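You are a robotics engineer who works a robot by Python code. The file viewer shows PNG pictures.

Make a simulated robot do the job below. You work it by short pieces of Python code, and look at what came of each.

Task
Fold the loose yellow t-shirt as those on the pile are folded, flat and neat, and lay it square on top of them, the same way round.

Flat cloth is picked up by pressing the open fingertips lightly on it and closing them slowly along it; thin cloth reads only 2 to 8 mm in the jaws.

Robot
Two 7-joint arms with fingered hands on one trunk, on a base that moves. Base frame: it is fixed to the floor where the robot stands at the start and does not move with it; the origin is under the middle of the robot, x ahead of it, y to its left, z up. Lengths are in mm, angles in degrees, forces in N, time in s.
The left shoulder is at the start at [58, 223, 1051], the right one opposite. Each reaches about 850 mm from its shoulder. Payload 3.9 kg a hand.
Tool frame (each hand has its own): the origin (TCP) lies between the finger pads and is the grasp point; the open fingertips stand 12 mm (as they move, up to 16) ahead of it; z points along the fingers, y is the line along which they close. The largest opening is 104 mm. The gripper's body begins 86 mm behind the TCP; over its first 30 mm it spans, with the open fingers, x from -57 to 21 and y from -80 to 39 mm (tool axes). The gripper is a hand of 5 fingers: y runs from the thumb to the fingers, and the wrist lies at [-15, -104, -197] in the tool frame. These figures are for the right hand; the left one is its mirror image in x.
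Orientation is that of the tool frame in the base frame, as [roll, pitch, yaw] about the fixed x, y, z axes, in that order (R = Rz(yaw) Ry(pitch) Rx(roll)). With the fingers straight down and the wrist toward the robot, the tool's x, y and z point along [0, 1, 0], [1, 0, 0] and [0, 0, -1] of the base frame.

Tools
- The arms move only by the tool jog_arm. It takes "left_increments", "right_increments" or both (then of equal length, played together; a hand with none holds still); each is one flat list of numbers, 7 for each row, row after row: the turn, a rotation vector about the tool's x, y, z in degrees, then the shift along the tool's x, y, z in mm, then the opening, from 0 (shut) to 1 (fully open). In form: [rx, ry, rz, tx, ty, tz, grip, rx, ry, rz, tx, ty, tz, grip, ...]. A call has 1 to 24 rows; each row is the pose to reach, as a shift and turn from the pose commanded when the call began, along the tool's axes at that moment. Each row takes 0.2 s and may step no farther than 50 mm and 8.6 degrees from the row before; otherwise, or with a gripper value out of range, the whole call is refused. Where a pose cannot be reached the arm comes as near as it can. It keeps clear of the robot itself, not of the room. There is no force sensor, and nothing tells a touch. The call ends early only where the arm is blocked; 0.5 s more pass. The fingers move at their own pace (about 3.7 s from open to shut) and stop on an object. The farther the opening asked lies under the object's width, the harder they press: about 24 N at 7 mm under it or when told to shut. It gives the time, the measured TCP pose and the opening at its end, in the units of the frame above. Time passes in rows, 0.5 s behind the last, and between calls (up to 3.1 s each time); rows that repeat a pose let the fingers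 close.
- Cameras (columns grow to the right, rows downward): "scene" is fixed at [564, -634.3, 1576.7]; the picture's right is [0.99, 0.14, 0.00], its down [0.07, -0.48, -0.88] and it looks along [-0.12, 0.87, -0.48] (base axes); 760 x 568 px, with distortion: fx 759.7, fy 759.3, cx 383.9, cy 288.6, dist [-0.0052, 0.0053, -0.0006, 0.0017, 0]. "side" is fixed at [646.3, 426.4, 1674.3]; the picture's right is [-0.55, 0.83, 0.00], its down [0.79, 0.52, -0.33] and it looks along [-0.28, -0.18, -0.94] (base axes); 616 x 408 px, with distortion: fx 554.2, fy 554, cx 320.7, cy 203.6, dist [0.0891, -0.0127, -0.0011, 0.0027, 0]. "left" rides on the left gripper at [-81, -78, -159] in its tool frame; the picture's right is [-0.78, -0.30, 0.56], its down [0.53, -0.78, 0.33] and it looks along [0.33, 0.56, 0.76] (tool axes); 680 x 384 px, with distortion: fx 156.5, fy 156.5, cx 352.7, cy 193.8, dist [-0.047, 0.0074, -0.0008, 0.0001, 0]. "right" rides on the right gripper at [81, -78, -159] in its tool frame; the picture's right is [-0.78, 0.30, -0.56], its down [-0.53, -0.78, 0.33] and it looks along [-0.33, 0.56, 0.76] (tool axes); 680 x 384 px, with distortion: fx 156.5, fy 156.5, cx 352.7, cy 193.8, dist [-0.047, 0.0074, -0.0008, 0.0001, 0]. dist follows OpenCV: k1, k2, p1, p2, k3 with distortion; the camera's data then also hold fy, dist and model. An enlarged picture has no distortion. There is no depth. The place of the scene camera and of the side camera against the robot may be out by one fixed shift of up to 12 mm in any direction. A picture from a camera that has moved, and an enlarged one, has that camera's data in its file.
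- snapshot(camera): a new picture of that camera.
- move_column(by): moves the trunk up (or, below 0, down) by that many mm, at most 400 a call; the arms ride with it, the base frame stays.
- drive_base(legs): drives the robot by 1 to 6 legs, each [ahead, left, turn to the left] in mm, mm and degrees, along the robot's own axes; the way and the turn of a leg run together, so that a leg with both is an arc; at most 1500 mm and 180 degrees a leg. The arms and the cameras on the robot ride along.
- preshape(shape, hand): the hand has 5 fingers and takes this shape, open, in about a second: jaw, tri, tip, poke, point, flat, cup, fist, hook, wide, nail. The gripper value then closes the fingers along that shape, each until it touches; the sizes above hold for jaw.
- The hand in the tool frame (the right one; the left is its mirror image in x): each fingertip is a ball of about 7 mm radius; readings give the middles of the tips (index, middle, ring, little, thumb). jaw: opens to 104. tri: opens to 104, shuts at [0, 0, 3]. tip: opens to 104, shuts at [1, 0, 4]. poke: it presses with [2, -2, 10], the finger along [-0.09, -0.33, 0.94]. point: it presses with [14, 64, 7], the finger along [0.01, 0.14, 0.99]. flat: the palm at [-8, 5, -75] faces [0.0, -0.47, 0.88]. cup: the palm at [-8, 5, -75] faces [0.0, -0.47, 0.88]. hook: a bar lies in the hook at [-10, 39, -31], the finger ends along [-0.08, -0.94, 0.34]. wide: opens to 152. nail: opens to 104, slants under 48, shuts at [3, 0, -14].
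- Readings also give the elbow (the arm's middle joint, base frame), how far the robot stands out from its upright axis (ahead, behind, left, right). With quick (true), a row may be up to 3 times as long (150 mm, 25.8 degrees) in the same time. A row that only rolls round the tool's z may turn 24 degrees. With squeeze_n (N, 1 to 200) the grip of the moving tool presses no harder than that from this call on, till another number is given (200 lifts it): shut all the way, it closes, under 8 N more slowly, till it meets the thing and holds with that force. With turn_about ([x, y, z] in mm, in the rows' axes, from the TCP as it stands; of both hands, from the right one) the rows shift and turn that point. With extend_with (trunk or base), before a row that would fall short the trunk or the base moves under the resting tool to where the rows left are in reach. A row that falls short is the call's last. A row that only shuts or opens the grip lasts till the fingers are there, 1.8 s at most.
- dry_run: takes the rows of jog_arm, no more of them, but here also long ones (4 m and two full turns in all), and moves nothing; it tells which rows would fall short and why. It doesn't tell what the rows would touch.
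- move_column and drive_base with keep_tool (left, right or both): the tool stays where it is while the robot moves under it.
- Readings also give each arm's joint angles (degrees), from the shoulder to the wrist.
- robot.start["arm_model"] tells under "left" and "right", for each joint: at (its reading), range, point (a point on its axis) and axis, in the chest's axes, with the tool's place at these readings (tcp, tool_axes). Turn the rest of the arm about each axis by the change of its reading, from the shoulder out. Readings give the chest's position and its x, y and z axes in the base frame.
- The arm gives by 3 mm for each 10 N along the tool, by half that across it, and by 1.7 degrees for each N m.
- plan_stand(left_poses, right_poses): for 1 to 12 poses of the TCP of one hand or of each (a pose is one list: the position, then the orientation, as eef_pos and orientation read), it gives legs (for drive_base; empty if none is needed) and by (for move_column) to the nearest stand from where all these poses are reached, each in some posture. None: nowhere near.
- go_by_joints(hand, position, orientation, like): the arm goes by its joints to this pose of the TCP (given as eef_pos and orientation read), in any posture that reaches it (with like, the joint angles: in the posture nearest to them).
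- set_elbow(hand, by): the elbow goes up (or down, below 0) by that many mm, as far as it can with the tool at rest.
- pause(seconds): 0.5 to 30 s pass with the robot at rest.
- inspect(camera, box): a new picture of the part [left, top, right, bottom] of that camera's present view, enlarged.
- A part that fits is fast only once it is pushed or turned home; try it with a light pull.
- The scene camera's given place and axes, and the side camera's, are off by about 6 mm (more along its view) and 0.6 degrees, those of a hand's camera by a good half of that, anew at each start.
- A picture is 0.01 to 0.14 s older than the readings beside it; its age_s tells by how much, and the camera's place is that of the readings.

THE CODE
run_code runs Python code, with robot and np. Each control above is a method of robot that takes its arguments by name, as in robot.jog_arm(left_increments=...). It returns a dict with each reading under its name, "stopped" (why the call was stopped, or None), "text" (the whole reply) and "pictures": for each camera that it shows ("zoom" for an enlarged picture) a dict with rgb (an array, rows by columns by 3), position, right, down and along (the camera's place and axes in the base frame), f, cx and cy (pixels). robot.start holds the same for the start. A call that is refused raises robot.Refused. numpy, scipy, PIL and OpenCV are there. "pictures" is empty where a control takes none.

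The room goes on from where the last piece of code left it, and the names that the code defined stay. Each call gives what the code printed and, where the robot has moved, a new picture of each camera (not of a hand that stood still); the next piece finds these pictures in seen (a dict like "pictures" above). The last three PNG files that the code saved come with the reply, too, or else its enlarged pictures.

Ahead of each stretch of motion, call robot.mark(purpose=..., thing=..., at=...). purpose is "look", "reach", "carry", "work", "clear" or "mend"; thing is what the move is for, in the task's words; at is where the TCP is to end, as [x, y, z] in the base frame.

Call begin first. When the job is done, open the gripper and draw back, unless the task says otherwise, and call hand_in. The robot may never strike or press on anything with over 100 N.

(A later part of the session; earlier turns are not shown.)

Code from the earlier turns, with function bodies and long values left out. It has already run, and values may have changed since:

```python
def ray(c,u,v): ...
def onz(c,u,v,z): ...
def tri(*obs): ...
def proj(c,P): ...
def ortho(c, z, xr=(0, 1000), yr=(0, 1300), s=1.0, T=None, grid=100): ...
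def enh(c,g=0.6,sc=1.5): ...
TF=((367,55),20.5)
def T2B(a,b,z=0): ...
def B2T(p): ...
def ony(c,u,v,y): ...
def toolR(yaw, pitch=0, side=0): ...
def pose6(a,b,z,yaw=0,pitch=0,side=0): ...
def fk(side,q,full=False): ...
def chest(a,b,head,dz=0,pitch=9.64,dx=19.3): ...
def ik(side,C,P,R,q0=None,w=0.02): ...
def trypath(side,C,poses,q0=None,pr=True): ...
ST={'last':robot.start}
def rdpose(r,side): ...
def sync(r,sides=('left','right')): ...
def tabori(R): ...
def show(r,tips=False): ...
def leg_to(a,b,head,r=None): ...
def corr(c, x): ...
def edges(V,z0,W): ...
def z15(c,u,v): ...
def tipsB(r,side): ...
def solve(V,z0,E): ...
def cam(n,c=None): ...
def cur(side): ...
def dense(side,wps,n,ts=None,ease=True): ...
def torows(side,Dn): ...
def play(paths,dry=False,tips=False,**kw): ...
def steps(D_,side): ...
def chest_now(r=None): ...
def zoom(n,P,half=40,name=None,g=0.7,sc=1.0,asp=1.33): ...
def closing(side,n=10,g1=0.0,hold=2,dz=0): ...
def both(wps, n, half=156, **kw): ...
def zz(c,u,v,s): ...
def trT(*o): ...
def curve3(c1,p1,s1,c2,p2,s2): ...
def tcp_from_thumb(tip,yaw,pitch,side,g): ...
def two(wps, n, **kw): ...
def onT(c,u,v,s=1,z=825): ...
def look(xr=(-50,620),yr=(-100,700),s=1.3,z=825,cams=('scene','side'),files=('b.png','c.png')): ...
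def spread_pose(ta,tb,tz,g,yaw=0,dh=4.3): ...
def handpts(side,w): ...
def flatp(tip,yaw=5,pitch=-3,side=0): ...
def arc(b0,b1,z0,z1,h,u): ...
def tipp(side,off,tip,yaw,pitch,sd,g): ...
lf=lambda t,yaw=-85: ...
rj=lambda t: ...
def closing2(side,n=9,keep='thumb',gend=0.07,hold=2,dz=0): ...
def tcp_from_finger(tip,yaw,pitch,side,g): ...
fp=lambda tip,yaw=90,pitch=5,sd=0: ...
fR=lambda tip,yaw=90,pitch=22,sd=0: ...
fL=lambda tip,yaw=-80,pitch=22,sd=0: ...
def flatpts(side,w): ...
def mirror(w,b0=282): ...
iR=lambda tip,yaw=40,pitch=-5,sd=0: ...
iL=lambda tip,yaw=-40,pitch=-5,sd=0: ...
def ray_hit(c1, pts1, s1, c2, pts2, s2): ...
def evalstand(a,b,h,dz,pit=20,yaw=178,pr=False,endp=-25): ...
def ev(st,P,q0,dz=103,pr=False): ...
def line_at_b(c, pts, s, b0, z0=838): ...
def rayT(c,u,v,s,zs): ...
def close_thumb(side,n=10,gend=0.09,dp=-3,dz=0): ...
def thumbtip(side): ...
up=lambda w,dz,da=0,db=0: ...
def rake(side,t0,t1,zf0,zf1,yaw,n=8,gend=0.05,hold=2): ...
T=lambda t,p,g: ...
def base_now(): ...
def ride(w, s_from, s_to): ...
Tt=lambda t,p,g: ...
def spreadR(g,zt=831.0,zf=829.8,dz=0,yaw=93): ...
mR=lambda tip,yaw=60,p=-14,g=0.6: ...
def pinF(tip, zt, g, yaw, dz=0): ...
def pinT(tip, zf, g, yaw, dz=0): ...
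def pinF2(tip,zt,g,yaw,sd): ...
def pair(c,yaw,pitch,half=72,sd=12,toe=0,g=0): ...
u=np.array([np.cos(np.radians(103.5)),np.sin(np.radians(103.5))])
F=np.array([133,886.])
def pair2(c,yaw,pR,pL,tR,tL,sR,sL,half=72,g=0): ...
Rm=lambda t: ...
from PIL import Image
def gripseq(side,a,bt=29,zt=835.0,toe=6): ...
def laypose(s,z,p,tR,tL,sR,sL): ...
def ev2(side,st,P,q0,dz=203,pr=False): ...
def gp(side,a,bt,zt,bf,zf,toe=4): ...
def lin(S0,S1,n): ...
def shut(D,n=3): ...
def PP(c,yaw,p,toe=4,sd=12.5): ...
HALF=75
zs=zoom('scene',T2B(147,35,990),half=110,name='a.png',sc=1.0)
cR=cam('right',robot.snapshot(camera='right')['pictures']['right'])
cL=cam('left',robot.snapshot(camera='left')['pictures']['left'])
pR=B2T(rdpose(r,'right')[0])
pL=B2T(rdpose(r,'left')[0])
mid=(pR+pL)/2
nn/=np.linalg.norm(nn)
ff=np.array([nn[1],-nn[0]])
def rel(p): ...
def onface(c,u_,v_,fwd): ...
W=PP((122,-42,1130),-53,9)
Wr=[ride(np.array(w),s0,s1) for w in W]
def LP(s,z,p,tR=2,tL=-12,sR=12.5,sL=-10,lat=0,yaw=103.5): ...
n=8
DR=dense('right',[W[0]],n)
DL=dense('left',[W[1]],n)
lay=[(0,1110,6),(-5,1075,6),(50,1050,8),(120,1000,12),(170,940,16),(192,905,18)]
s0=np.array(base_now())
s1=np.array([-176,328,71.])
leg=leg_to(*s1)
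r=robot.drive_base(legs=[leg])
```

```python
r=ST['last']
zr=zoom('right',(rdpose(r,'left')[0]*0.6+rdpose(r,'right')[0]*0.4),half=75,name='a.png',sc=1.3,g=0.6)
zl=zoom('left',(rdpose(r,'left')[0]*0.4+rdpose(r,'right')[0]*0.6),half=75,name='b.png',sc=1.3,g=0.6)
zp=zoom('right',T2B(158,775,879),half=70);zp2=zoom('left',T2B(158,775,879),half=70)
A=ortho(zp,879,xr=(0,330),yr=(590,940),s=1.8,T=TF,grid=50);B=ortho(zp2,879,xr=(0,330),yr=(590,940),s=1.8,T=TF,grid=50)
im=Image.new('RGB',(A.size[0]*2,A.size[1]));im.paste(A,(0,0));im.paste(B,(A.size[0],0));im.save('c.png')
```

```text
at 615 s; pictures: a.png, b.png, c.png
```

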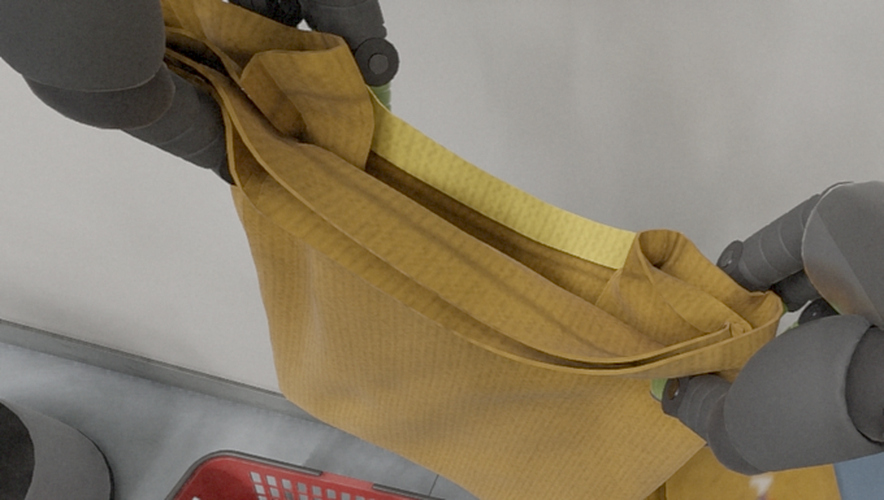

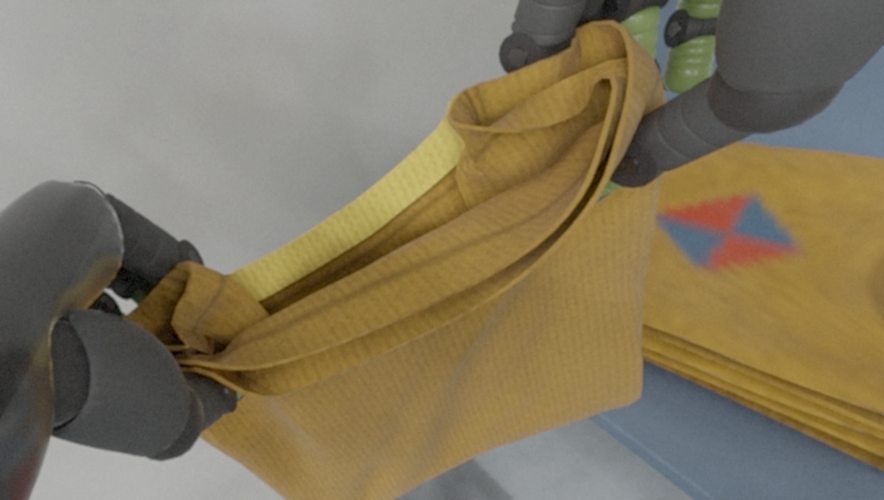

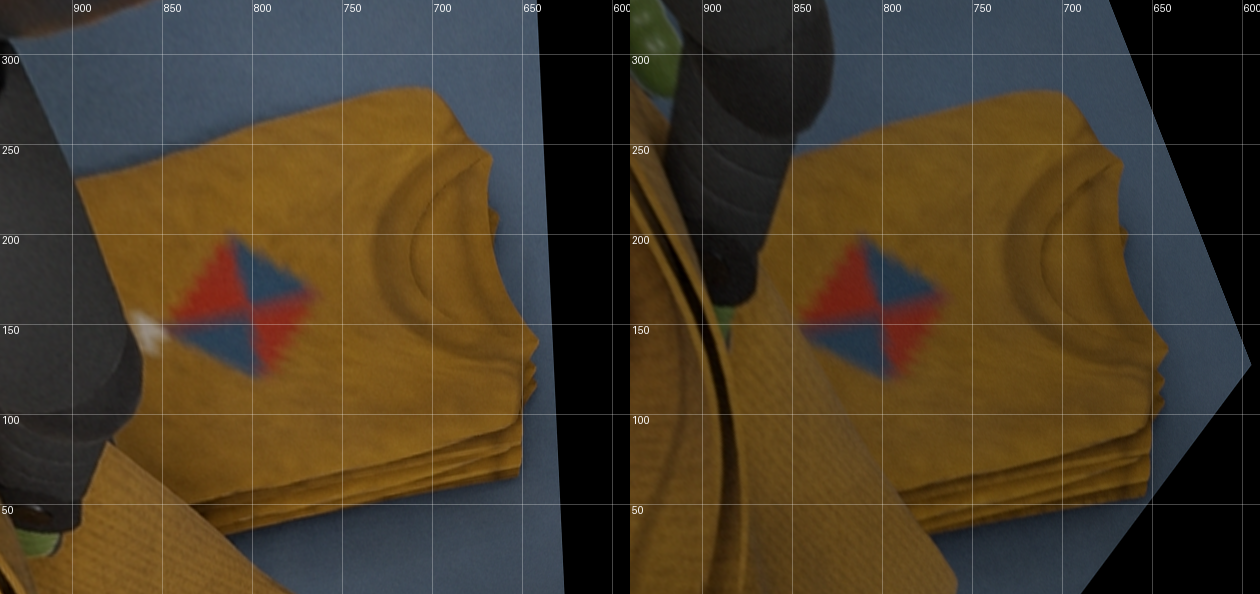

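```python
F=np.array([135.,891.])
def LP(s,z,p,tR=1,tL=-9,sR=12.5,sL=-12.3,lat=0,yaw=103.5):
    c=F-u*s+lat*np.array([-u[1],u[0]]);return pair2((*c,z),yaw,p,p,tR,tL,sR,sL,half=HALF)
cR_,cL_=cur('right'),cur('left');m0=(cR_[:3]+cL_[:3])/2;d=cL_[:2]-cR_[:2];y0=np.degrees(np.arctan2(d[1],d[0]))-90;print(m0,y0,np.linalg.norm(d))
n=20;k=np.arange(1,n+1)/n;e=0.25*k+0.75*(0.5-0.5*np.cos(np.pi*k))
m1=np.r_[F-u*(-3),1102]
rows=[]
for t in e:
    c=m0+(m1-m0)*t;c[2]=m0[2]+(m1[2]-m0[2])*t**3
    rows.append(pair2(c,y0+(103.5-y0)*t,9-3*t,9-3*t,4-3*t,-4-5*t,12.5,-12.5+0.2*t,half=HALF))
DR=np.array([x[0] for x in rows]);DL=np.array([x[1] for x in rows]);print(steps(DR,'right'),steps(DL,'left'))
lay=[(-3,1075,6),(50,1050,8),(120,1000,12),(170,940,16),(192,905,18)]
r=play({'right':np.vstack([DR[1::2],[LP(*l)[0] for l in lay]]),'left':np.vstack([DL[1::2],[LP(*l)[1] for l in lay]])},dry=True)
if 'every row' in r['text']:
    robot.mark(purpose='carry',thing='the folded yellow t-shirt',at=list(map(float,T2B(*DR[-1][:3]))))
    r=play({'right':DR,'left':DL},tips=True)
    zs=zoom('scene',T2B(150,820,940),half=75,name='a.png',sc=1.0)
```

```text
[-119.51050966  801.40466562 1129.45      ] 78.72327664493386 149.7359008387768
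(np.float64(20.2), np.float64(1.6)) (np.float64(18.7), np.float64(1.4))
every row is in reach
left fingertips at the last pose, as now bent (base frame): [[229.0, 748.0, 906.0], [211.0, 745.0, 902.0], [200.0, 730.0, 900.0], [185.0, 722.0, 909.0], [225.0, 729.0, 901.0]]
right fingertips at the last pose, as now bent (base frame): [[337.0, 826.0, 906.0], [353.0, 834.0, 902.0], [368.0, 841.0, 900.0], [384.0, 850.0, 909.0], [350.0, 812.0, 903.0]]
t 619.9 stopped None base [-178.  326.] 70.3 chest [-183.  303. 1261.] pitch 0.3
  left [  60.9  876.7 1101.9] [ 94.6   5.9 -12.2] w 3.6 dev [-0.6  0.1 -0.1] q [ 73.   2. -61.  77.  22. -97.  83.] elb [-269.  708. 1175.]
    tips [[-6.5, 9.9, 3.9], [10.5, 12.8, 4.7], [26.9, 2.6, 0.2], [42.1, 6.2, -11.5], [3.9, -6.1, 0.6]]
  right [ 207.2  911.5 1101.9] [104.6   6.1  12.5] w 5.3 dev [-0.   0.  -0.1] q [ 81.  24. -59.  45.  89. -65. -18.] elb [ 253.  508. 1223.]
    tips [[6.9, 12.1, 3.7], [-10.9, 8.2, 3.9], [-26.7, 5.4, 1.1], [-43.8, 6.3, -12.4], [5.0, -5.1, 1.3]]
at 620 s; pictures: scene, right, left, side, a.png
```

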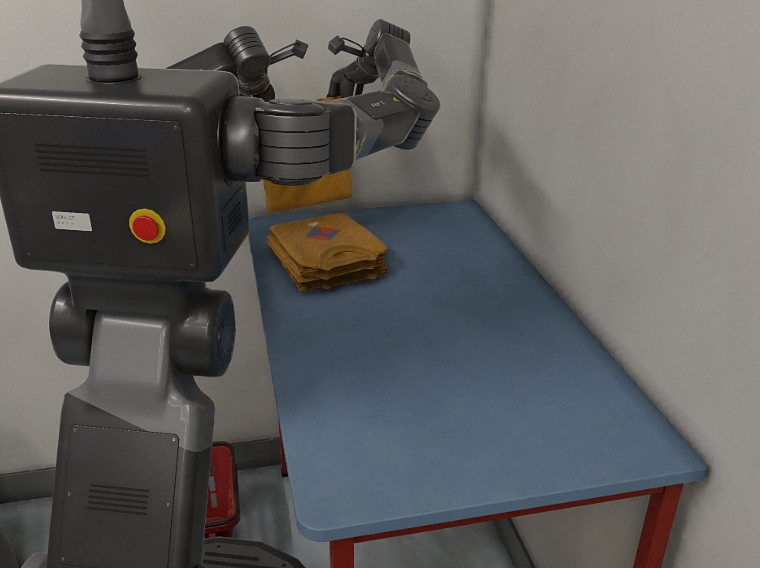

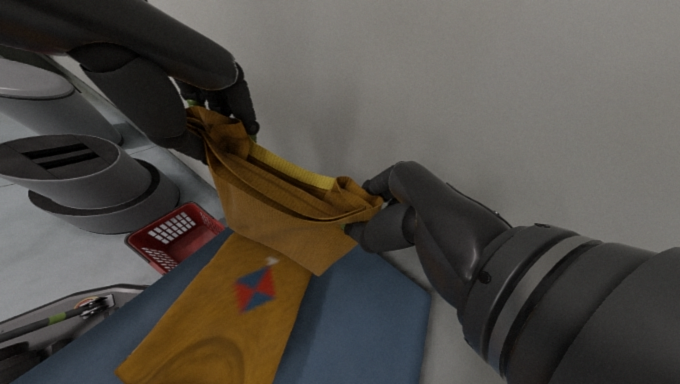

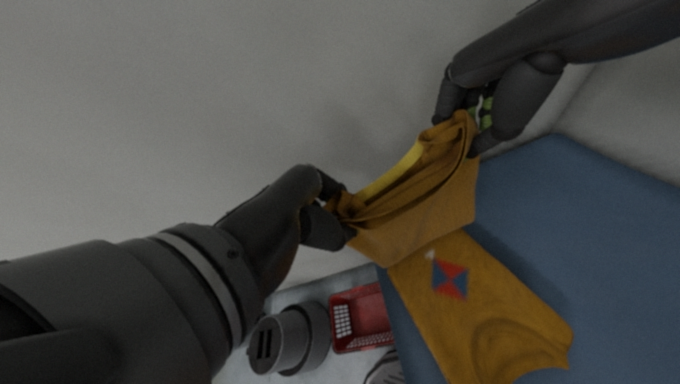

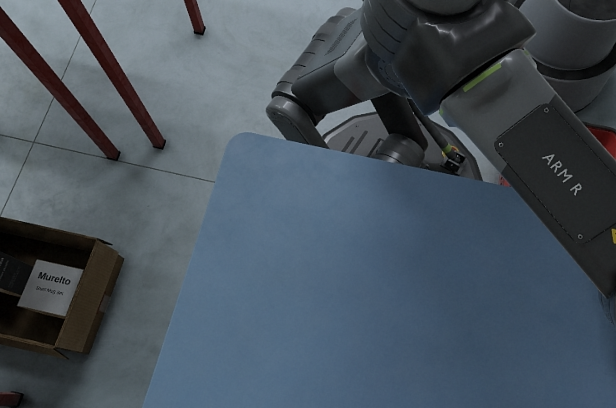

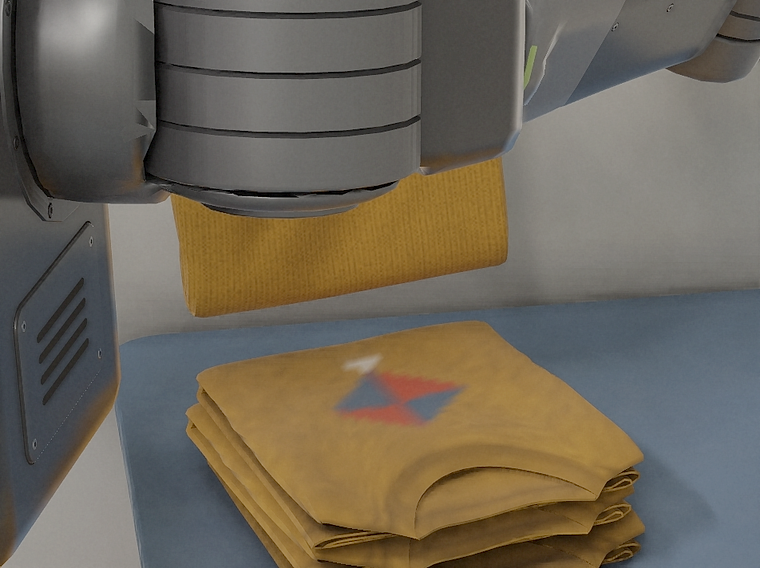

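```python
nl=np.array([-u[1],u[0]])
def SL(p): d=np.array(p)[:2]-F;return np.round([-d@u,d@nl,p[2]],1)
def onS(c,u_,v_,s,sc=1):
    a=B2T(onz(*zz(c,u_,v_,sc),1000));b=B2T(onz(*zz(c,u_,v_,sc),900));sa=-(a[:2]-F)@u;sb=-(b[:2]-F)@u;return SL(a+(s-sa)/(sb-sa)*(b-a))
for nm,uv in (('pk L',(192,316)),('pk R',(507,262)),('pile L',(197,376)),('pile R',(487,322))):
    print(nm,[onS(zs,*uv,s).tolist() for s in (-10,5,20)])
zr=zoom('right',T2B(135,880,900),half=55,name='b.png',sc=1.3,g=0.6)
zl=zoom('left',T2B(135,880,900),half=55,name='c.png',sc=1.3,g=0.6)
```

```text
pk L [[-10.0, 91.2, 905.9], [5.0, 95.8, 912.6], [20.0, 100.4, 919.2]]
pk R [[-10.0, -112.3, 905.8], [5.0, -105.7, 912.4], [20.0, -99.1, 919.1]]
pile L [[-10.0, 90.7, 867.1], [5.0, 95.3, 874.1], [20.0, 99.9, 881.1]]
pile R [[-10.0, -98.3, 868.1], [5.0, -91.8, 875.1], [20.0, -85.3, 882.1]]
at 621 s; pictures: b.png, c.png
```

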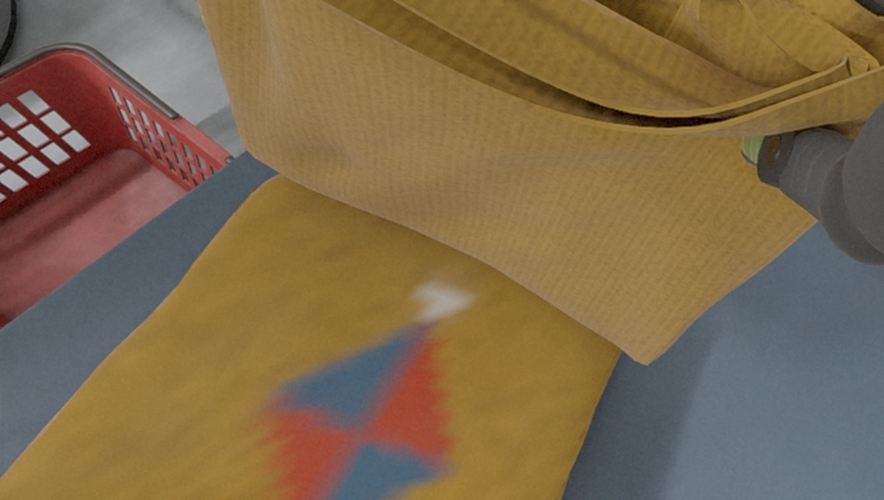

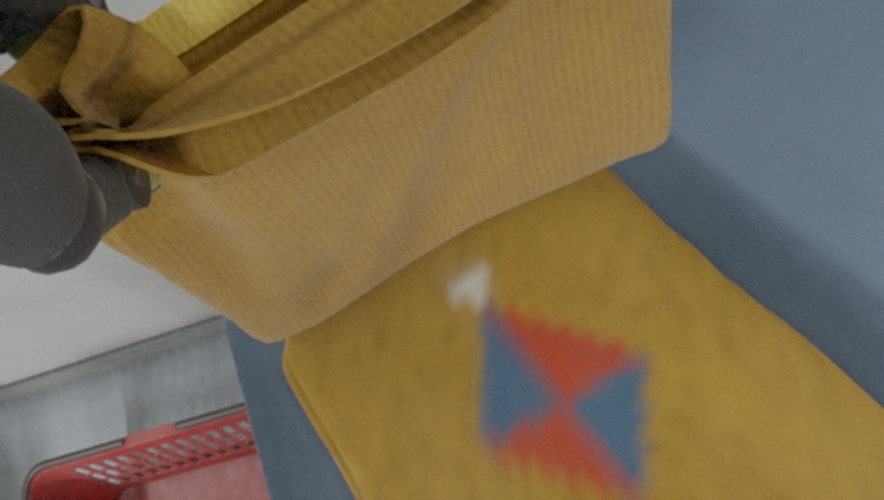

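```python
for nm,o in (('L',[zz(zr,249,153,1.3),zz(zl,272,342,1.3),zz(zs,188,308,1)]),('R',[zz(zr,645,365,1.3),zz(zl,668,142,1.3),zz(zs,508,255,1)])):
    p,e=trT(*o);p2,e2=trT(*o[:2]);print(nm,SL(p),e,SL(p2),e2)
print('print',[SL(trT(*o)[0]) for o in ([zz(zr,358,434,1.3),zz(zl,563,402,1.3),zz(zs,398,402,1)],[zz(zr,358,434,1.3),zz(zl,563,402,1.3)])],trT(zz(zr,358,434,1.3),zz(zl,563,402,1.3),zz(zs,398,402,1)))
print('pile L corner',SL(trT(zz(zl,286,345,1.3),zz(zs,197,376,1))[0]),SL(onT(zl,286,345,1.3,875)))
print([SL(onT(zr,*uv,1.3,878)).tolist() for uv in ((275,178),(130,335),(5,490),(620,352),(565,490))])
print([SL(onT(zl,*uv,1.3,878)).tolist() for uv in ((286,360),(355,490),(610,170),(870,390))])
```

```text
L [ 14.6  96.  919.9] [2.5, 2.5, 4.9] [ 16.1  93.2 921.6] [0.5, 0.5]
R [ 33.4 -97.2 930. ] [0.7, 2.7, 3.2] [ 35.4 -96.3 938.4] [0.6, 0.6]
print [array([ 88.7,  -1.1, 873.7]), array([ 89.2,  -2.3, 873.6])] (array([156.8, 805. , 873.7]), [1.5, 1.0, 2.3])
pile L corner [  8.7  95.1 875.4] [  9.2  93.9 875. ]
[[12.4, 92.8, 878.0], [86.0, 95.2, 878.0], [138.5, 92.4, 878.0], [23.1, -93.2, 878.0], [82.5, -94.2, 878.0]]
[[15.9, 97.5, 878.0], [76.9, 98.8, 878.0], [21.3, -92.1, 878.0], [134.0, -98.1, 878.0]]
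at 621 s; pictures: none, as the robot has not moved
```

```python
W=[LP(-13,1082,6,4,-5,lat=6,yaw=104),LP(-12,1062,6,4,-5,lat=6,yaw=104),LP(22,1050,7,3,-6,lat=6,yaw=103.8),LP(62,1032,9,2,-7,lat=5),LP(105,1000,12,2,-8,lat=5)]
n=20;ts=[4,7.5,11.5,15.5,20]
DR=dense('right',[w[0] for w in W],n,ts=ts,ease=False);DL=dense('left',[w[1] for w in W],n,ts=ts,ease=False);print(steps(DR,'right'),steps(DL,'left'))
r=play({'right':DR,'left':DL},dry=True)
if 'every row' in r['text']:
    robot.mark(purpose='carry',thing='the folded yellow t-shirt',at=list(map(float,T2B(*DR[-1][:3]))))
    r=play({'right':DR,'left':DL},tips=True)
    zs=zoom('scene',T2B(150,810,915),half=62,name='a.png',sc=1.0)
```

```text
(np.float64(12.4), np.float64(1.3)) (np.float64(12.5), np.float64(1.7))
every row is in reach
left fingertips at the last pose, as now bent (base frame): [[177.0, 817.0, 999.0], [159.0, 813.0, 995.0], [148.0, 797.0, 995.0], [132.0, 791.0, 1004.0], [173.0, 798.0, 997.0]]
right fingertips at the last pose, as now bent (base frame): [[284.0, 895.0, 1000.0], [301.0, 902.0, 996.0], [315.0, 910.0, 994.0], [331.0, 920.0, 1003.0], [297.0, 882.0, 999.0]]
t 625.0 stopped None base [-178.  326.] 70.3 chest [-182.  302. 1261.] pitch 0.2
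  left [ 80.9 770.1 999.6] [ 95.4  12.2 -12.1] w 3.6 dev [-0.7 -0.4 -0.4] q [  62.   -2.  -77.   89.   10. -102.  101.] elb [-258.  678. 1114.]
    tips [[-6.5, 9.9, 3.9], [10.5, 12.8, 4.7], [26.9, 2.6, 0.2], [42.1, 6.2, -11.5], [3.9, -6.1, 0.6]]
  right [226.8 805.  999.6] [105.3  12.1  12.7] w 5.3 dev [-0.7 -0.5 -0.4] q [ 58.  47. -55.  79.  91. -50. -16.] elb [ 323.  380. 1146.]
    tips [[7.0, 13.5, 3.7], [-10.9, 8.2, 3.9], [-26.7, 5.4, 1.1], [-43.8, 6.3, -12.4], [5.0, -5.1, 1.3]]
at 625 s; pictures: scene, right, left, side, a.png
```

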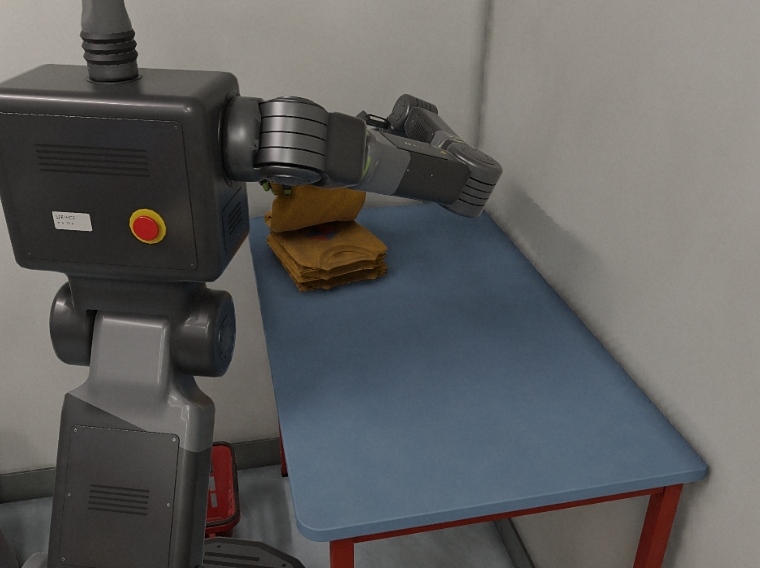

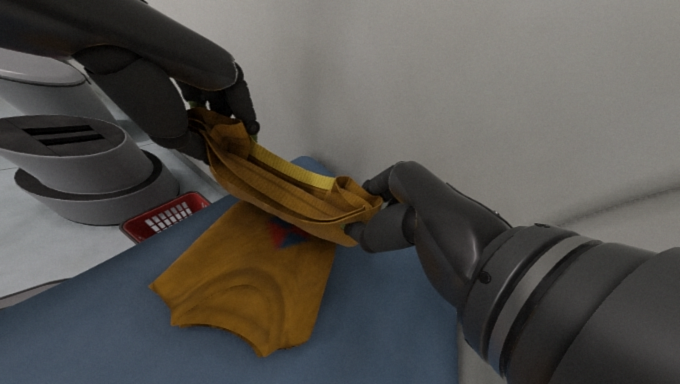

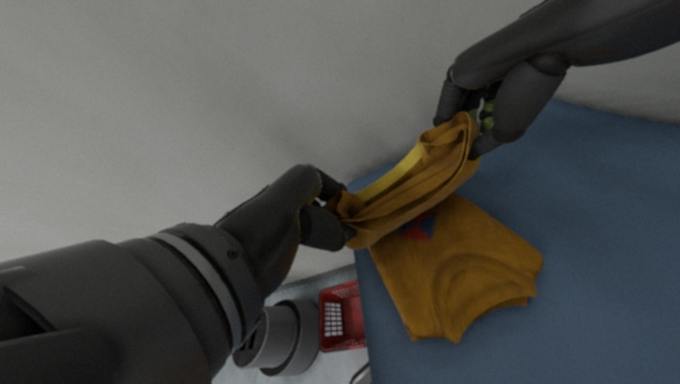

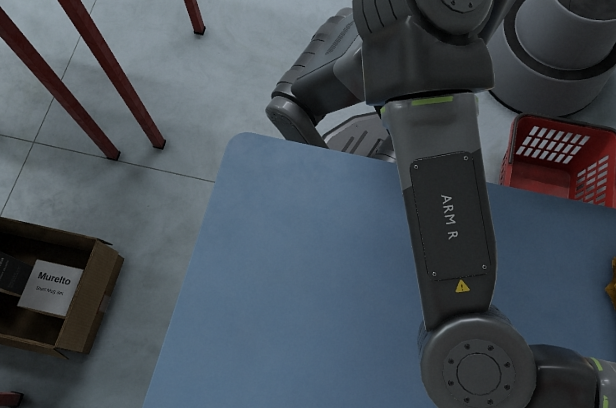

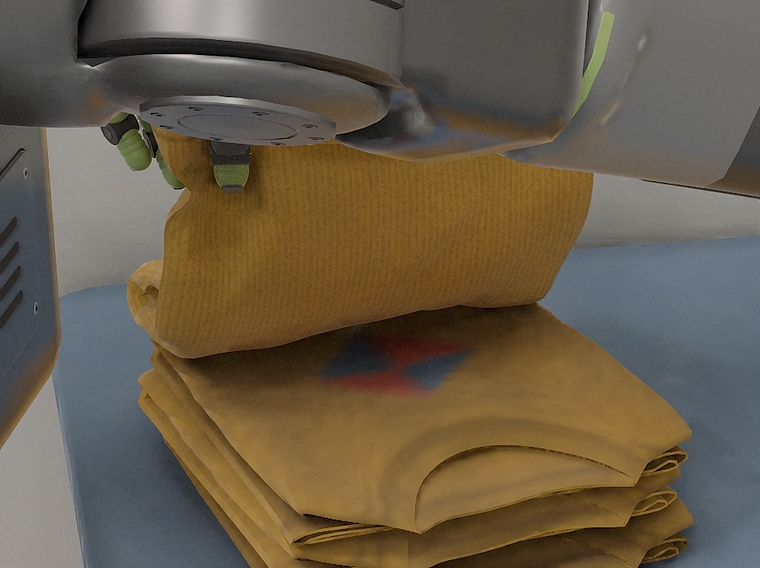

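```python
zs=zoom('scene',T2B(55,850,895),half=26,name='a.png',sc=1.0,g=0.6)
zs2=zoom('scene',T2B(225,870,895),half=26,name='b.png',sc=1.0,g=0.6)
zA=zoom('scene',T2B(150,810,915),half=62)
for nm,uv in (('U extreme L',(128,290)),('U top L',(150,262)),('contact L',(190,358)),('contact R',(537,303)),('pile L',(152,345))):
    print(nm,[onS(zA,*uv,s).tolist() for s in (-20,-10,0,10,40,55)])
```

```text
U extreme L [[-20.0, 97.9, 888.8], [-10.0, 100.9, 893.3], [-0.0, 103.9, 897.9], [10.0, 106.9, 902.4], [40.0, 115.9, 915.9], [55.0, 120.4, 922.7]]
U top L [[-20.0, 85.8, 901.6], [-10.0, 88.8, 906.0], [0.0, 91.9, 910.4], [10.0, 95.0, 914.9], [40.0, 104.2, 928.1], [55.0, 108.8, 934.8]]
contact L [[-20.0, 68.4, 846.4], [-10.0, 71.6, 851.2], [-0.0, 74.8, 856.0], [10.0, 78.0, 860.8], [40.0, 87.5, 875.2], [55.0, 92.3, 882.3]]
contact R [[-20.0, -122.0, 841.3], [-10.0, -117.6, 846.2], [0.0, -113.1, 851.0], [10.0, -108.7, 855.8], [40.0, -95.4, 870.3], [55.0, -88.8, 877.5]]
pile L [[-20.0, 87.6, 857.2], [-10.0, 90.7, 861.9], [0.0, 93.7, 866.7], [10.0, 96.8, 871.4], [40.0, 106.0, 885.5], [55.0, 110.6, 892.6]]
at 625 s; pictures: a.png, b.png
```

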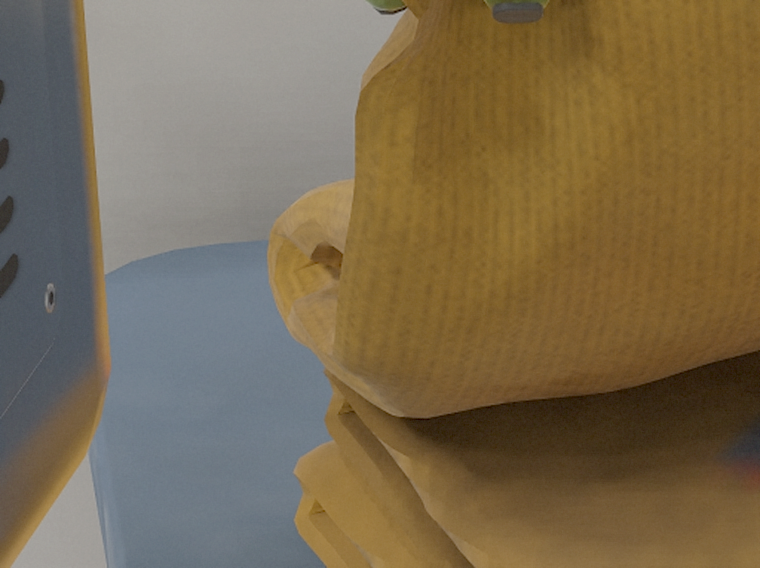

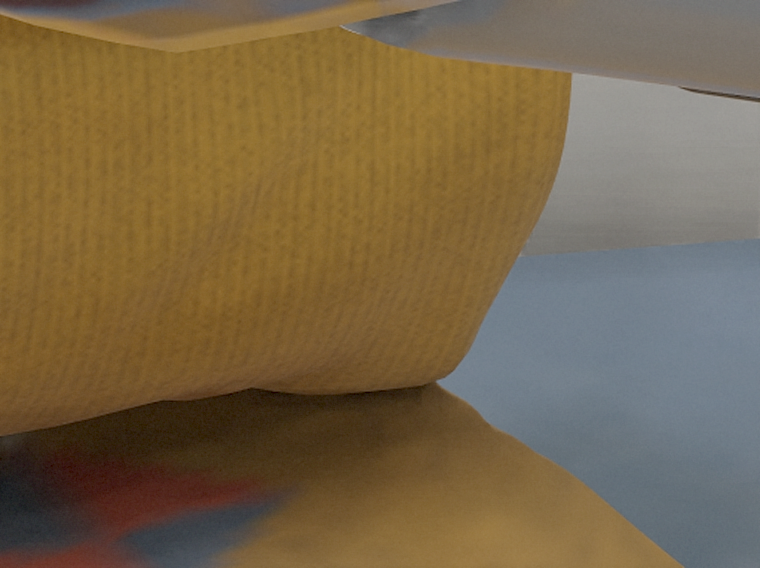

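```python
W=[LP(138,972,14,2,-9,lat=4.5),LP(165,940,16,2,-10,lat=4),LP(185,906,18,2,-10,lat=4)]
n=13;ts=[4,8.3,13]
DR=dense('right',[w[0] for w in W],n,ts=ts);DL=dense('left',[w[1] for w in W],n,ts=ts);print(steps(DR,'right'),steps(DL,'left'))
r=play({'right':DR,'left':DL},dry=True)
if 'every row' in r['text']:
    robot.mark(purpose='carry',thing='the folded yellow t-shirt',at=list(map(float,T2B(*DR[-1][:3]))))
    r=play({'right':DR,'left':DL},tips=True)
    zs=zoom('scene',T2B(160,760,890),half=56,name='a.png',sc=1.0)
```

```text
(np.float64(12.4), np.float64(0.6)) (np.float64(12.4), np.float64(0.7))
every row is in reach
left fingertips at the last pose, as now bent (base frame): [[222.0, 751.0, 906.0], [204.0, 749.0, 903.0], [193.0, 733.0, 901.0], [177.0, 726.0, 910.0], [218.0, 733.0, 902.0]]
right fingertips at the last pose, as now bent (base frame): [[329.0, 830.0, 907.0], [346.0, 837.0, 903.0], [360.0, 845.0, 901.0], [376.0, 854.0, 910.0], [342.0, 817.0, 904.0]]
t 628.3 stopped None base [-178.  326.] 70.3 chest [-183.  300. 1260.] pitch 0.1
  left [101.  692.4 907.9] [ 93.5  18.1 -12.3] w 3.6 dev [-0.3 -0.4  1.9] q [  54.   -8.  -92.   84.   -1. -102.  113.] elb [-232.  635. 1071.]
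    tips [[-6.6, 10.3, 3.8], [10.5, 12.8, 4.7], [26.9, 2.6, 0.2], [42.1, 6.2, -11.5], [3.9, -6.1, 0.6]]
  right [247.  727.8 906.2] [105.2  18.   12.9] w 5.3 dev [-0.2  0.   0.2] q [ 36.  56. -48.  85. 104. -35. -36.] elb [ 328.  294. 1110.]
    tips [[7.0, 13.5, 3.7], [-10.9, 8.2, 3.9], [-26.7, 5.4, 1.1], [-43.8, 6.3, -12.4], [5.0, -5.1, 1.3]]
at 628 s; pictures: scene, right, left, side, a.png
```

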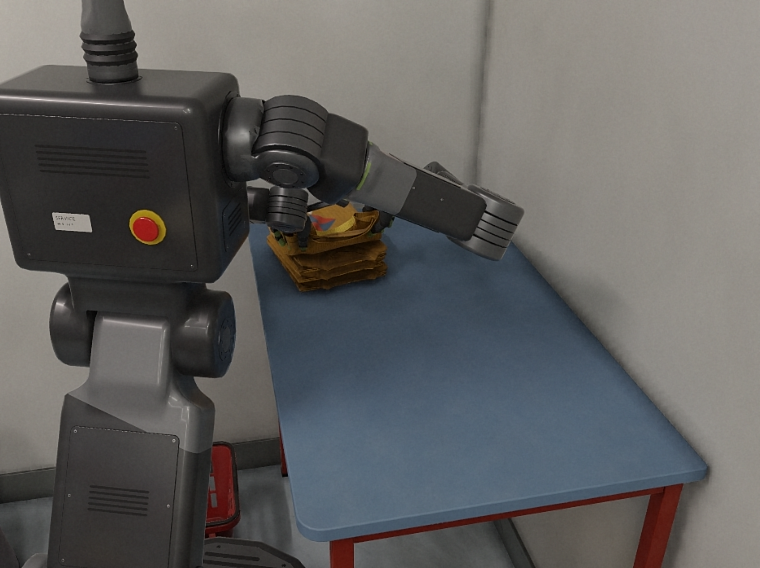

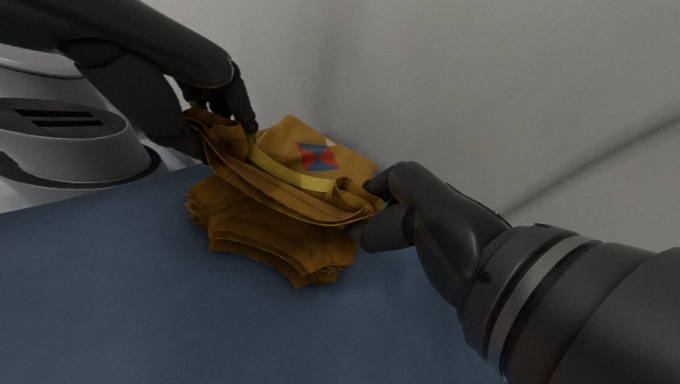

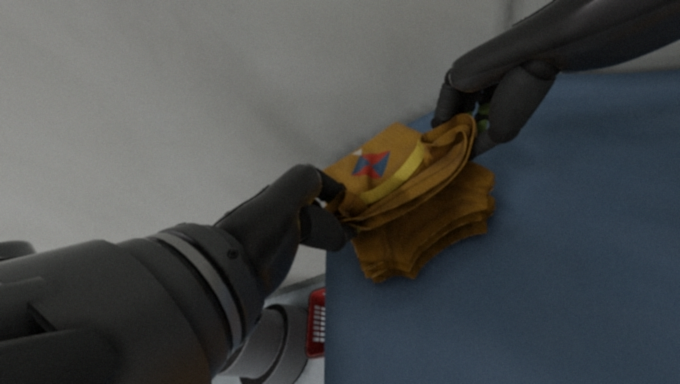

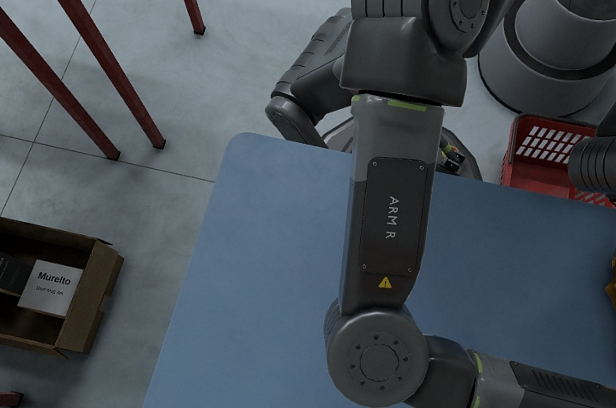

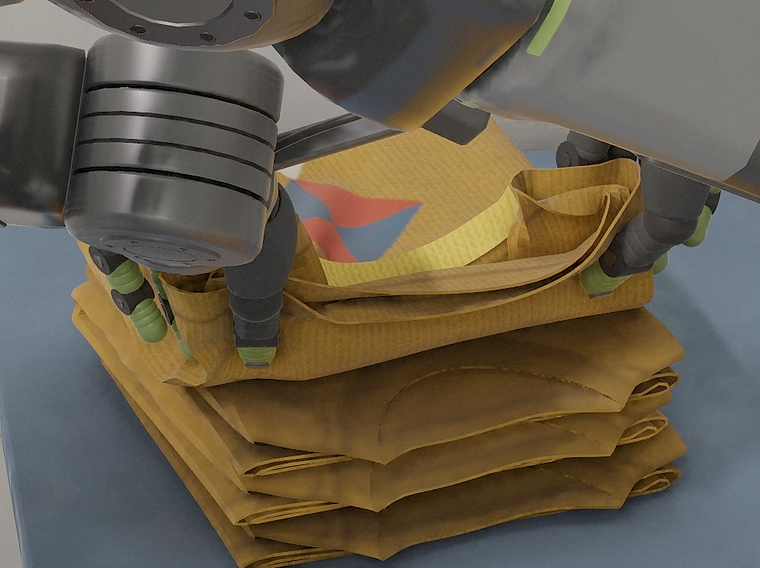

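```python
zr=zoom('right',T2B(160,770,900),half=85,name='a.png',sc=1.4,g=0.55)
zl=zoom('left',T2B(160,770,900),half=80,name='b.png',sc=1.4,g=0.55)
zs=zoom('scene',T2B(80,720,895),half=30,name='c.png',sc=1.0,g=0.55)
for s in ('right','left'): print(np.array([SL(B2T(p)) for p in tipsB(ST['last'],s)]))
```

```text
[[ 171.6  -62.8  908.4]
 [ 174.8  -80.3  902.8]
 [ 176.8  -96.4  901.2]
 [ 178.2 -116.1  910.3]
 [ 189.8  -65.8  904.5]]
[[176.1  70.5 908.9]
 [169.5  86.1 905.4]
 [176.4 104.5 903.1]
 [172.5 121.5 912. ]
 [189.8  84.  904.7]]
at 628 s; pictures: a.png, b.png, c.png
```

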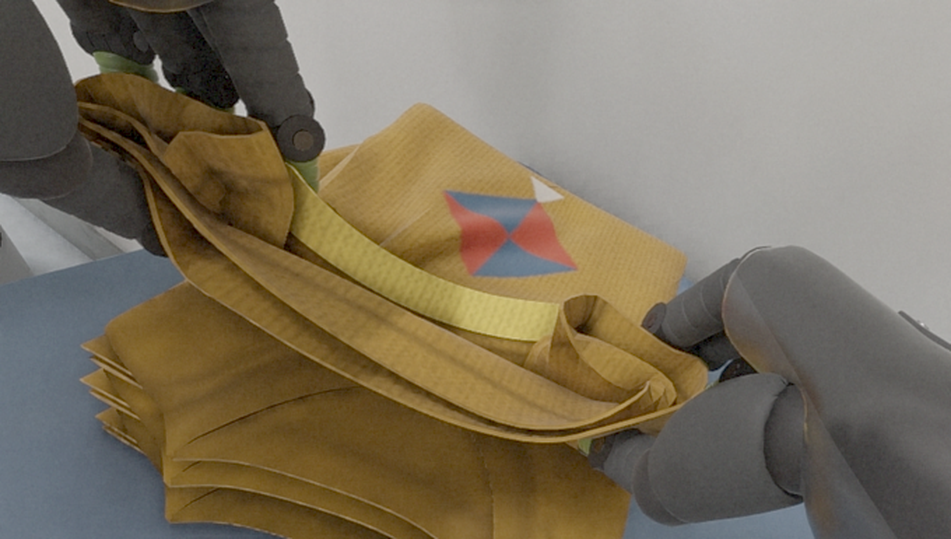

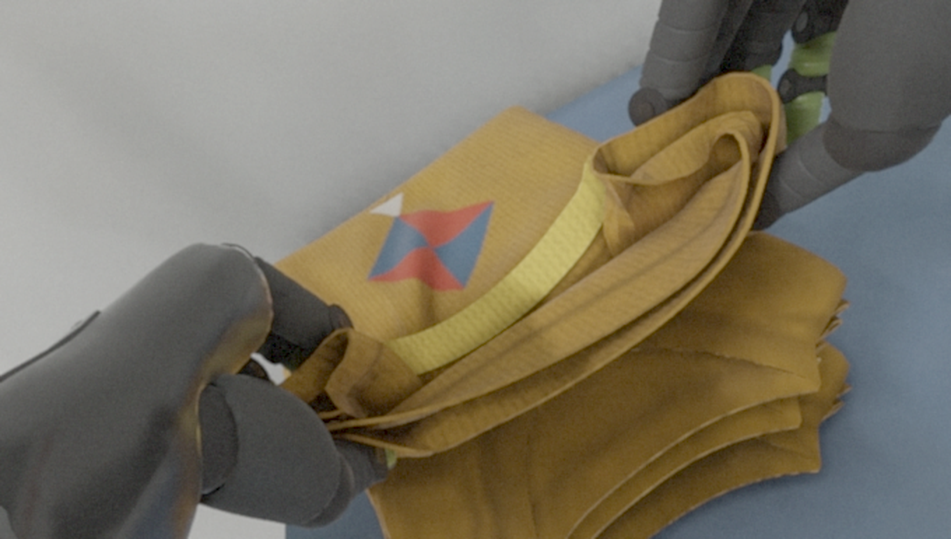

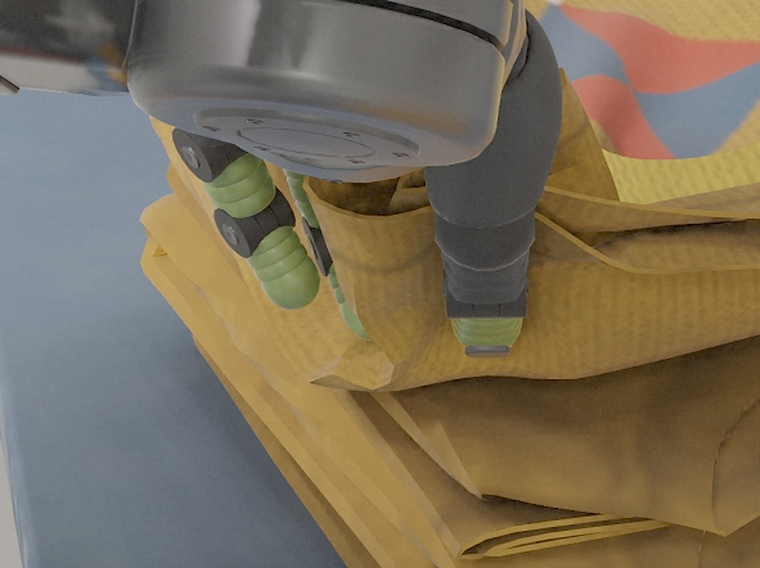

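```python
print('print',SL(trT(zz(zr,511,237,1.4),zz(zl,428,246,1.4))[0]))
print('print far tip',SL(trT(zz(zr,538,201,1.4),zz(zl,397,216,1.4))[0]))
print('print R',SL(trT(zz(zr,578,269,1.4),zz(zl,493,201,1.4))[0]),'print L',SL(trT(zz(zr,443,191,1.4),zz(zl,369,279,1.4))[0]))
print('fold R',SL(trT(zz(zr,686,256,1.4),zz(zl,518,107,1.4))[0]))
print('fold L',[SL(onT(zr,420,103,1.4,z)).tolist() for z in (895,900,905,910)])
print('pile collar tips',SL(trT(zz(zr,167,459,1.4),zz(zl,575,560,1.4))[0]),SL(onT(zl,818,390,1.4,868)),SL(onT(zr,167,459,1.4,868)),'orig',SL([140+2,637+5,868]),SL([242+2,664+5,868]))
```

```text
print [ 82.    8.3 900.7]
print far tip [ 40.1   9.  905.8]
print R [ 87.9 -32.5 906.4] print L [ 93.4  46.3 911.4]
fold R [ 29.8 -89.3 917.9]
fold L [[-19.4, 118.3, 895.0], [-8.3, 113.2, 900.0], [2.8, 108.1, 905.0], [13.9, 103.0, 910.0]]
pile collar tips [250.   44.8 881.6] [241.2 -56.7 868. ] [243.9  51.6 868. ] orig [243.8  51.3 868. ] [241.3 -54.2 868. ]
at 628 s; pictures: none, as the robot has not moved
```

```python
def LPg(s,z,p,g,tR=2,tL=-10,lat=3.5):
    a,b=LP(s,z,p,tR,tL,lat=lat);a[6]=g;b[6]=g;return a,b
rows=[LPg(188,906,18,0),LPg(192,906,18,0),LPg(195,906,18,0)]
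N=13
for k in range(1,N+1):
    t=k/N;g=0.06+0.60*t;p=18-7*t;sp=104*g+15
    sf=185+3*t;zf=905+11*t
    rows.append(LPg(sf+sp/2*np.cos(np.radians(p))+3*np.sin(np.radians(p)),zf+3.5-sp/2*np.sin(np.radians(p)),p,g))
rows.append(rows[-1])
DR=np.array([x[0] for x in rows]);DL=np.array([x[1] for x in rows]);print(steps(DR,'right'),steps(DL,'left'))
for k in (2,3,8,15):
    for s,D in (('right',DR),('left',DL)):
        h=handpts(s,D[k]);print(k,s,{q:SL(h[q]).round().tolist() for q in ('index','middle','ring','thumb')})
print(np.linalg.norm(handpts('right',DR[-1])['cam']-handpts('left',DL[-1])['cam']))
print(ev2('left',base_now(),DL[::3],ST['last']['left_joint angles']))
r=play({'right':DR,'left':DL},dry=True)
```

```text
(np.float64(4.0), np.float64(0.5)) (np.float64(4.0), np.float64(0.5))
2 right {'index': [187.0, -64.0, 906.0], 'middle': [186.0, -81.0, 902.0], 'ring': [185.0, -98.0, 903.0], 'thumb': [201.0, -71.0, 901.0]}
2 left {'index': [189.0, 71.0, 906.0], 'middle': [184.0, 86.0, 902.0], 'ring': [182.0, 104.0, 903.0], 'thumb': [201.0, 79.0, 901.0]}
3 right {'index': [185.0, -65.0, 907.0], 'middle': [184.0, -81.0, 903.0], 'ring': [183.0, -98.0, 904.0], 'thumb': [210.0, -71.0, 899.0]}
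3 left {'index': [187.0, 70.0, 907.0], 'middle': [183.0, 86.0, 903.0], 'ring': [180.0, 103.0, 904.0], 'thumb': [210.0, 80.0, 899.0]}
8 right {'index': [187.0, -64.0, 911.0], 'middle': [185.0, -80.0, 907.0], 'ring': [185.0, -98.0, 908.0], 'thumb': [235.0, -72.0, 898.0]}
8 left {'index': [188.0, 68.0, 911.0], 'middle': [185.0, 83.0, 908.0], 'ring': [181.0, 101.0, 908.0], 'thumb': [234.0, 82.0, 898.0]}
15 right {'index': [188.0, -64.0, 917.0], 'middle': [187.0, -80.0, 913.0], 'ring': [187.0, -97.0, 914.0], 'thumb': [270.0, -72.0, 901.0]}
15 left {'index': [190.0, 65.0, 917.0], 'middle': [186.0, 81.0, 913.0], 'ring': [183.0, 98.0, 914.0], 'thumb': [270.0, 85.0, 901.0]}
83.5224520712844
(0.0, 11, 6, array([  52.45640067,  -11.54035613,  -89.16659317,   84.70140378,
          3.19480933, -103.95444006,  112.31092466]))
every row is in reach
left fingertips at the last pose, as now bent (base frame): [[247.0, 715.0, 911.0], [230.0, 712.0, 907.0], [219.0, 695.0, 906.0], [203.0, 690.0, 915.0], [243.0, 696.0, 908.0]]
right fingertips at the last pose, as now bent (base frame): [[355.0, 793.0, 911.0], [372.0, 800.0, 907.0], [386.0, 807.0, 905.0], [402.0, 818.0, 914.0], [368.0, 780.0, 910.0]]
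at 628 s; pictures: scene, side
```

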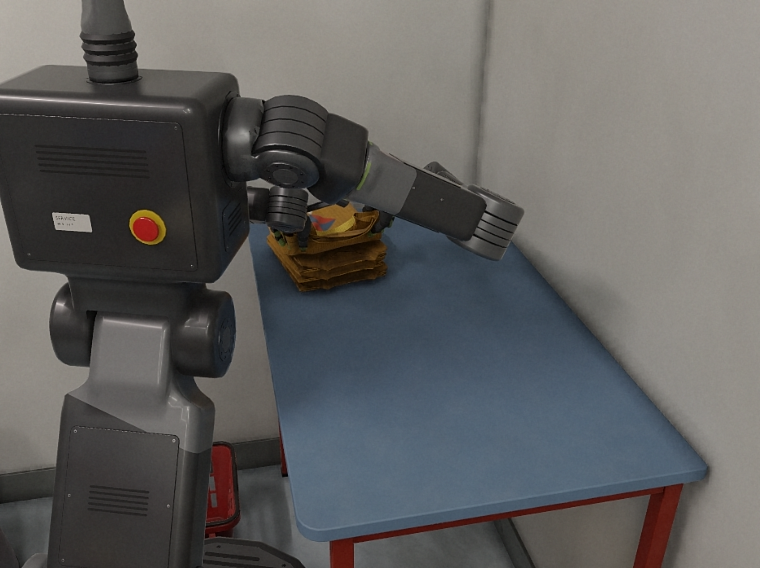

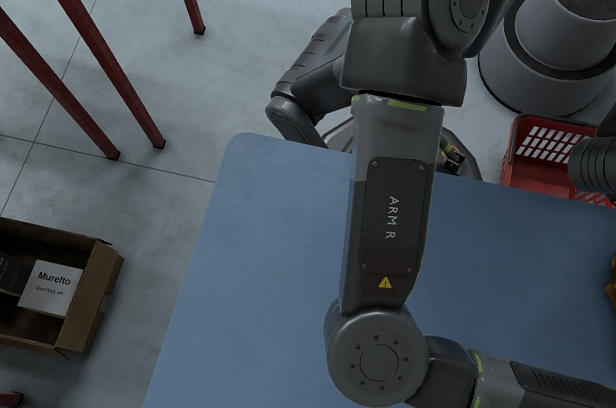

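```python
rows=[LPg(188,906,18,0),LPg(192,906,18,0),LPg(195,906,18,0),LPg(195,906,18,0.14)]
N=12
for k in range(1,N+1):
    t=k/N;g=0.14+0.52*t;p=18-7*t;sp=104*g+15
    sf=180+8*t;zf=906.5+10*t
    rows.append(LPg(sf+sp/2*np.cos(np.radians(p))+3*np.sin(np.radians(p)),zf+3.5-sp/2*np.sin(np.radians(p)),p,g))
rows.append(rows[-1])
DR=np.array([x[0] for x in rows]);DL=np.array([x[1] for x in rows]);print(steps(DR,'right'),steps(DL,'left'))
robot.mark(purpose='clear',thing='the folded yellow t-shirt',at=list(map(float,T2B(*DR[-1][:3]))))
r=play({'right':DR,'left':DL},tips=True)
zs=zoom('scene',T2B(165,740,890),half=56,name='a.png',sc=1.0)
zr=zoom('right',T2B(165,740,895),half=95,name='b.png',sc=1.4,g=0.55)
zl=zoom('left',T2B(165,740,895),half=90,name='c.png',sc=1.4,g=0.55)
```

```text
(np.float64(4.0), np.float64(0.6)) (np.float64(4.0), np.float64(0.6))
t 633.3 stopped None base [-178.  326.] 70.3 chest [-182.  300. 1261.] pitch 0.1
  left [112.1 649.5 911.7] [ 93.5  11.2 -12. ] w 68.6 dev [-0.1  0.  -0.3] q [  52.  -11.  -89.   86.    2. -105.  112.] elb [-219.  619. 1064.]
    tips [[-5.7, 41.1, 3.5], [11.1, 41.5, 3.4], [27.9, 42.8, 0.2], [41.9, 39.1, -12.5], [0.0, -42.1, 2.4]]
  right [257.6 684.3 911.3] [105.4  11.3  12.5] w 68.6 dev [-0.5 -0.3 -0.7] q [ 37.  63. -52.  91. 101. -38. -28.] elb [ 343.  269. 1140.]
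    tips [[5.2, 41.1, 4.5], [-10.9, 41.4, 3.6], [-27.5, 41.9, 1.9], [-42.1, 39.7, -12.4], [-0.5, -42.3, 3.1]]
at 633 s; pictures: scene, right, left, side, a.png, b.png, c.png
```

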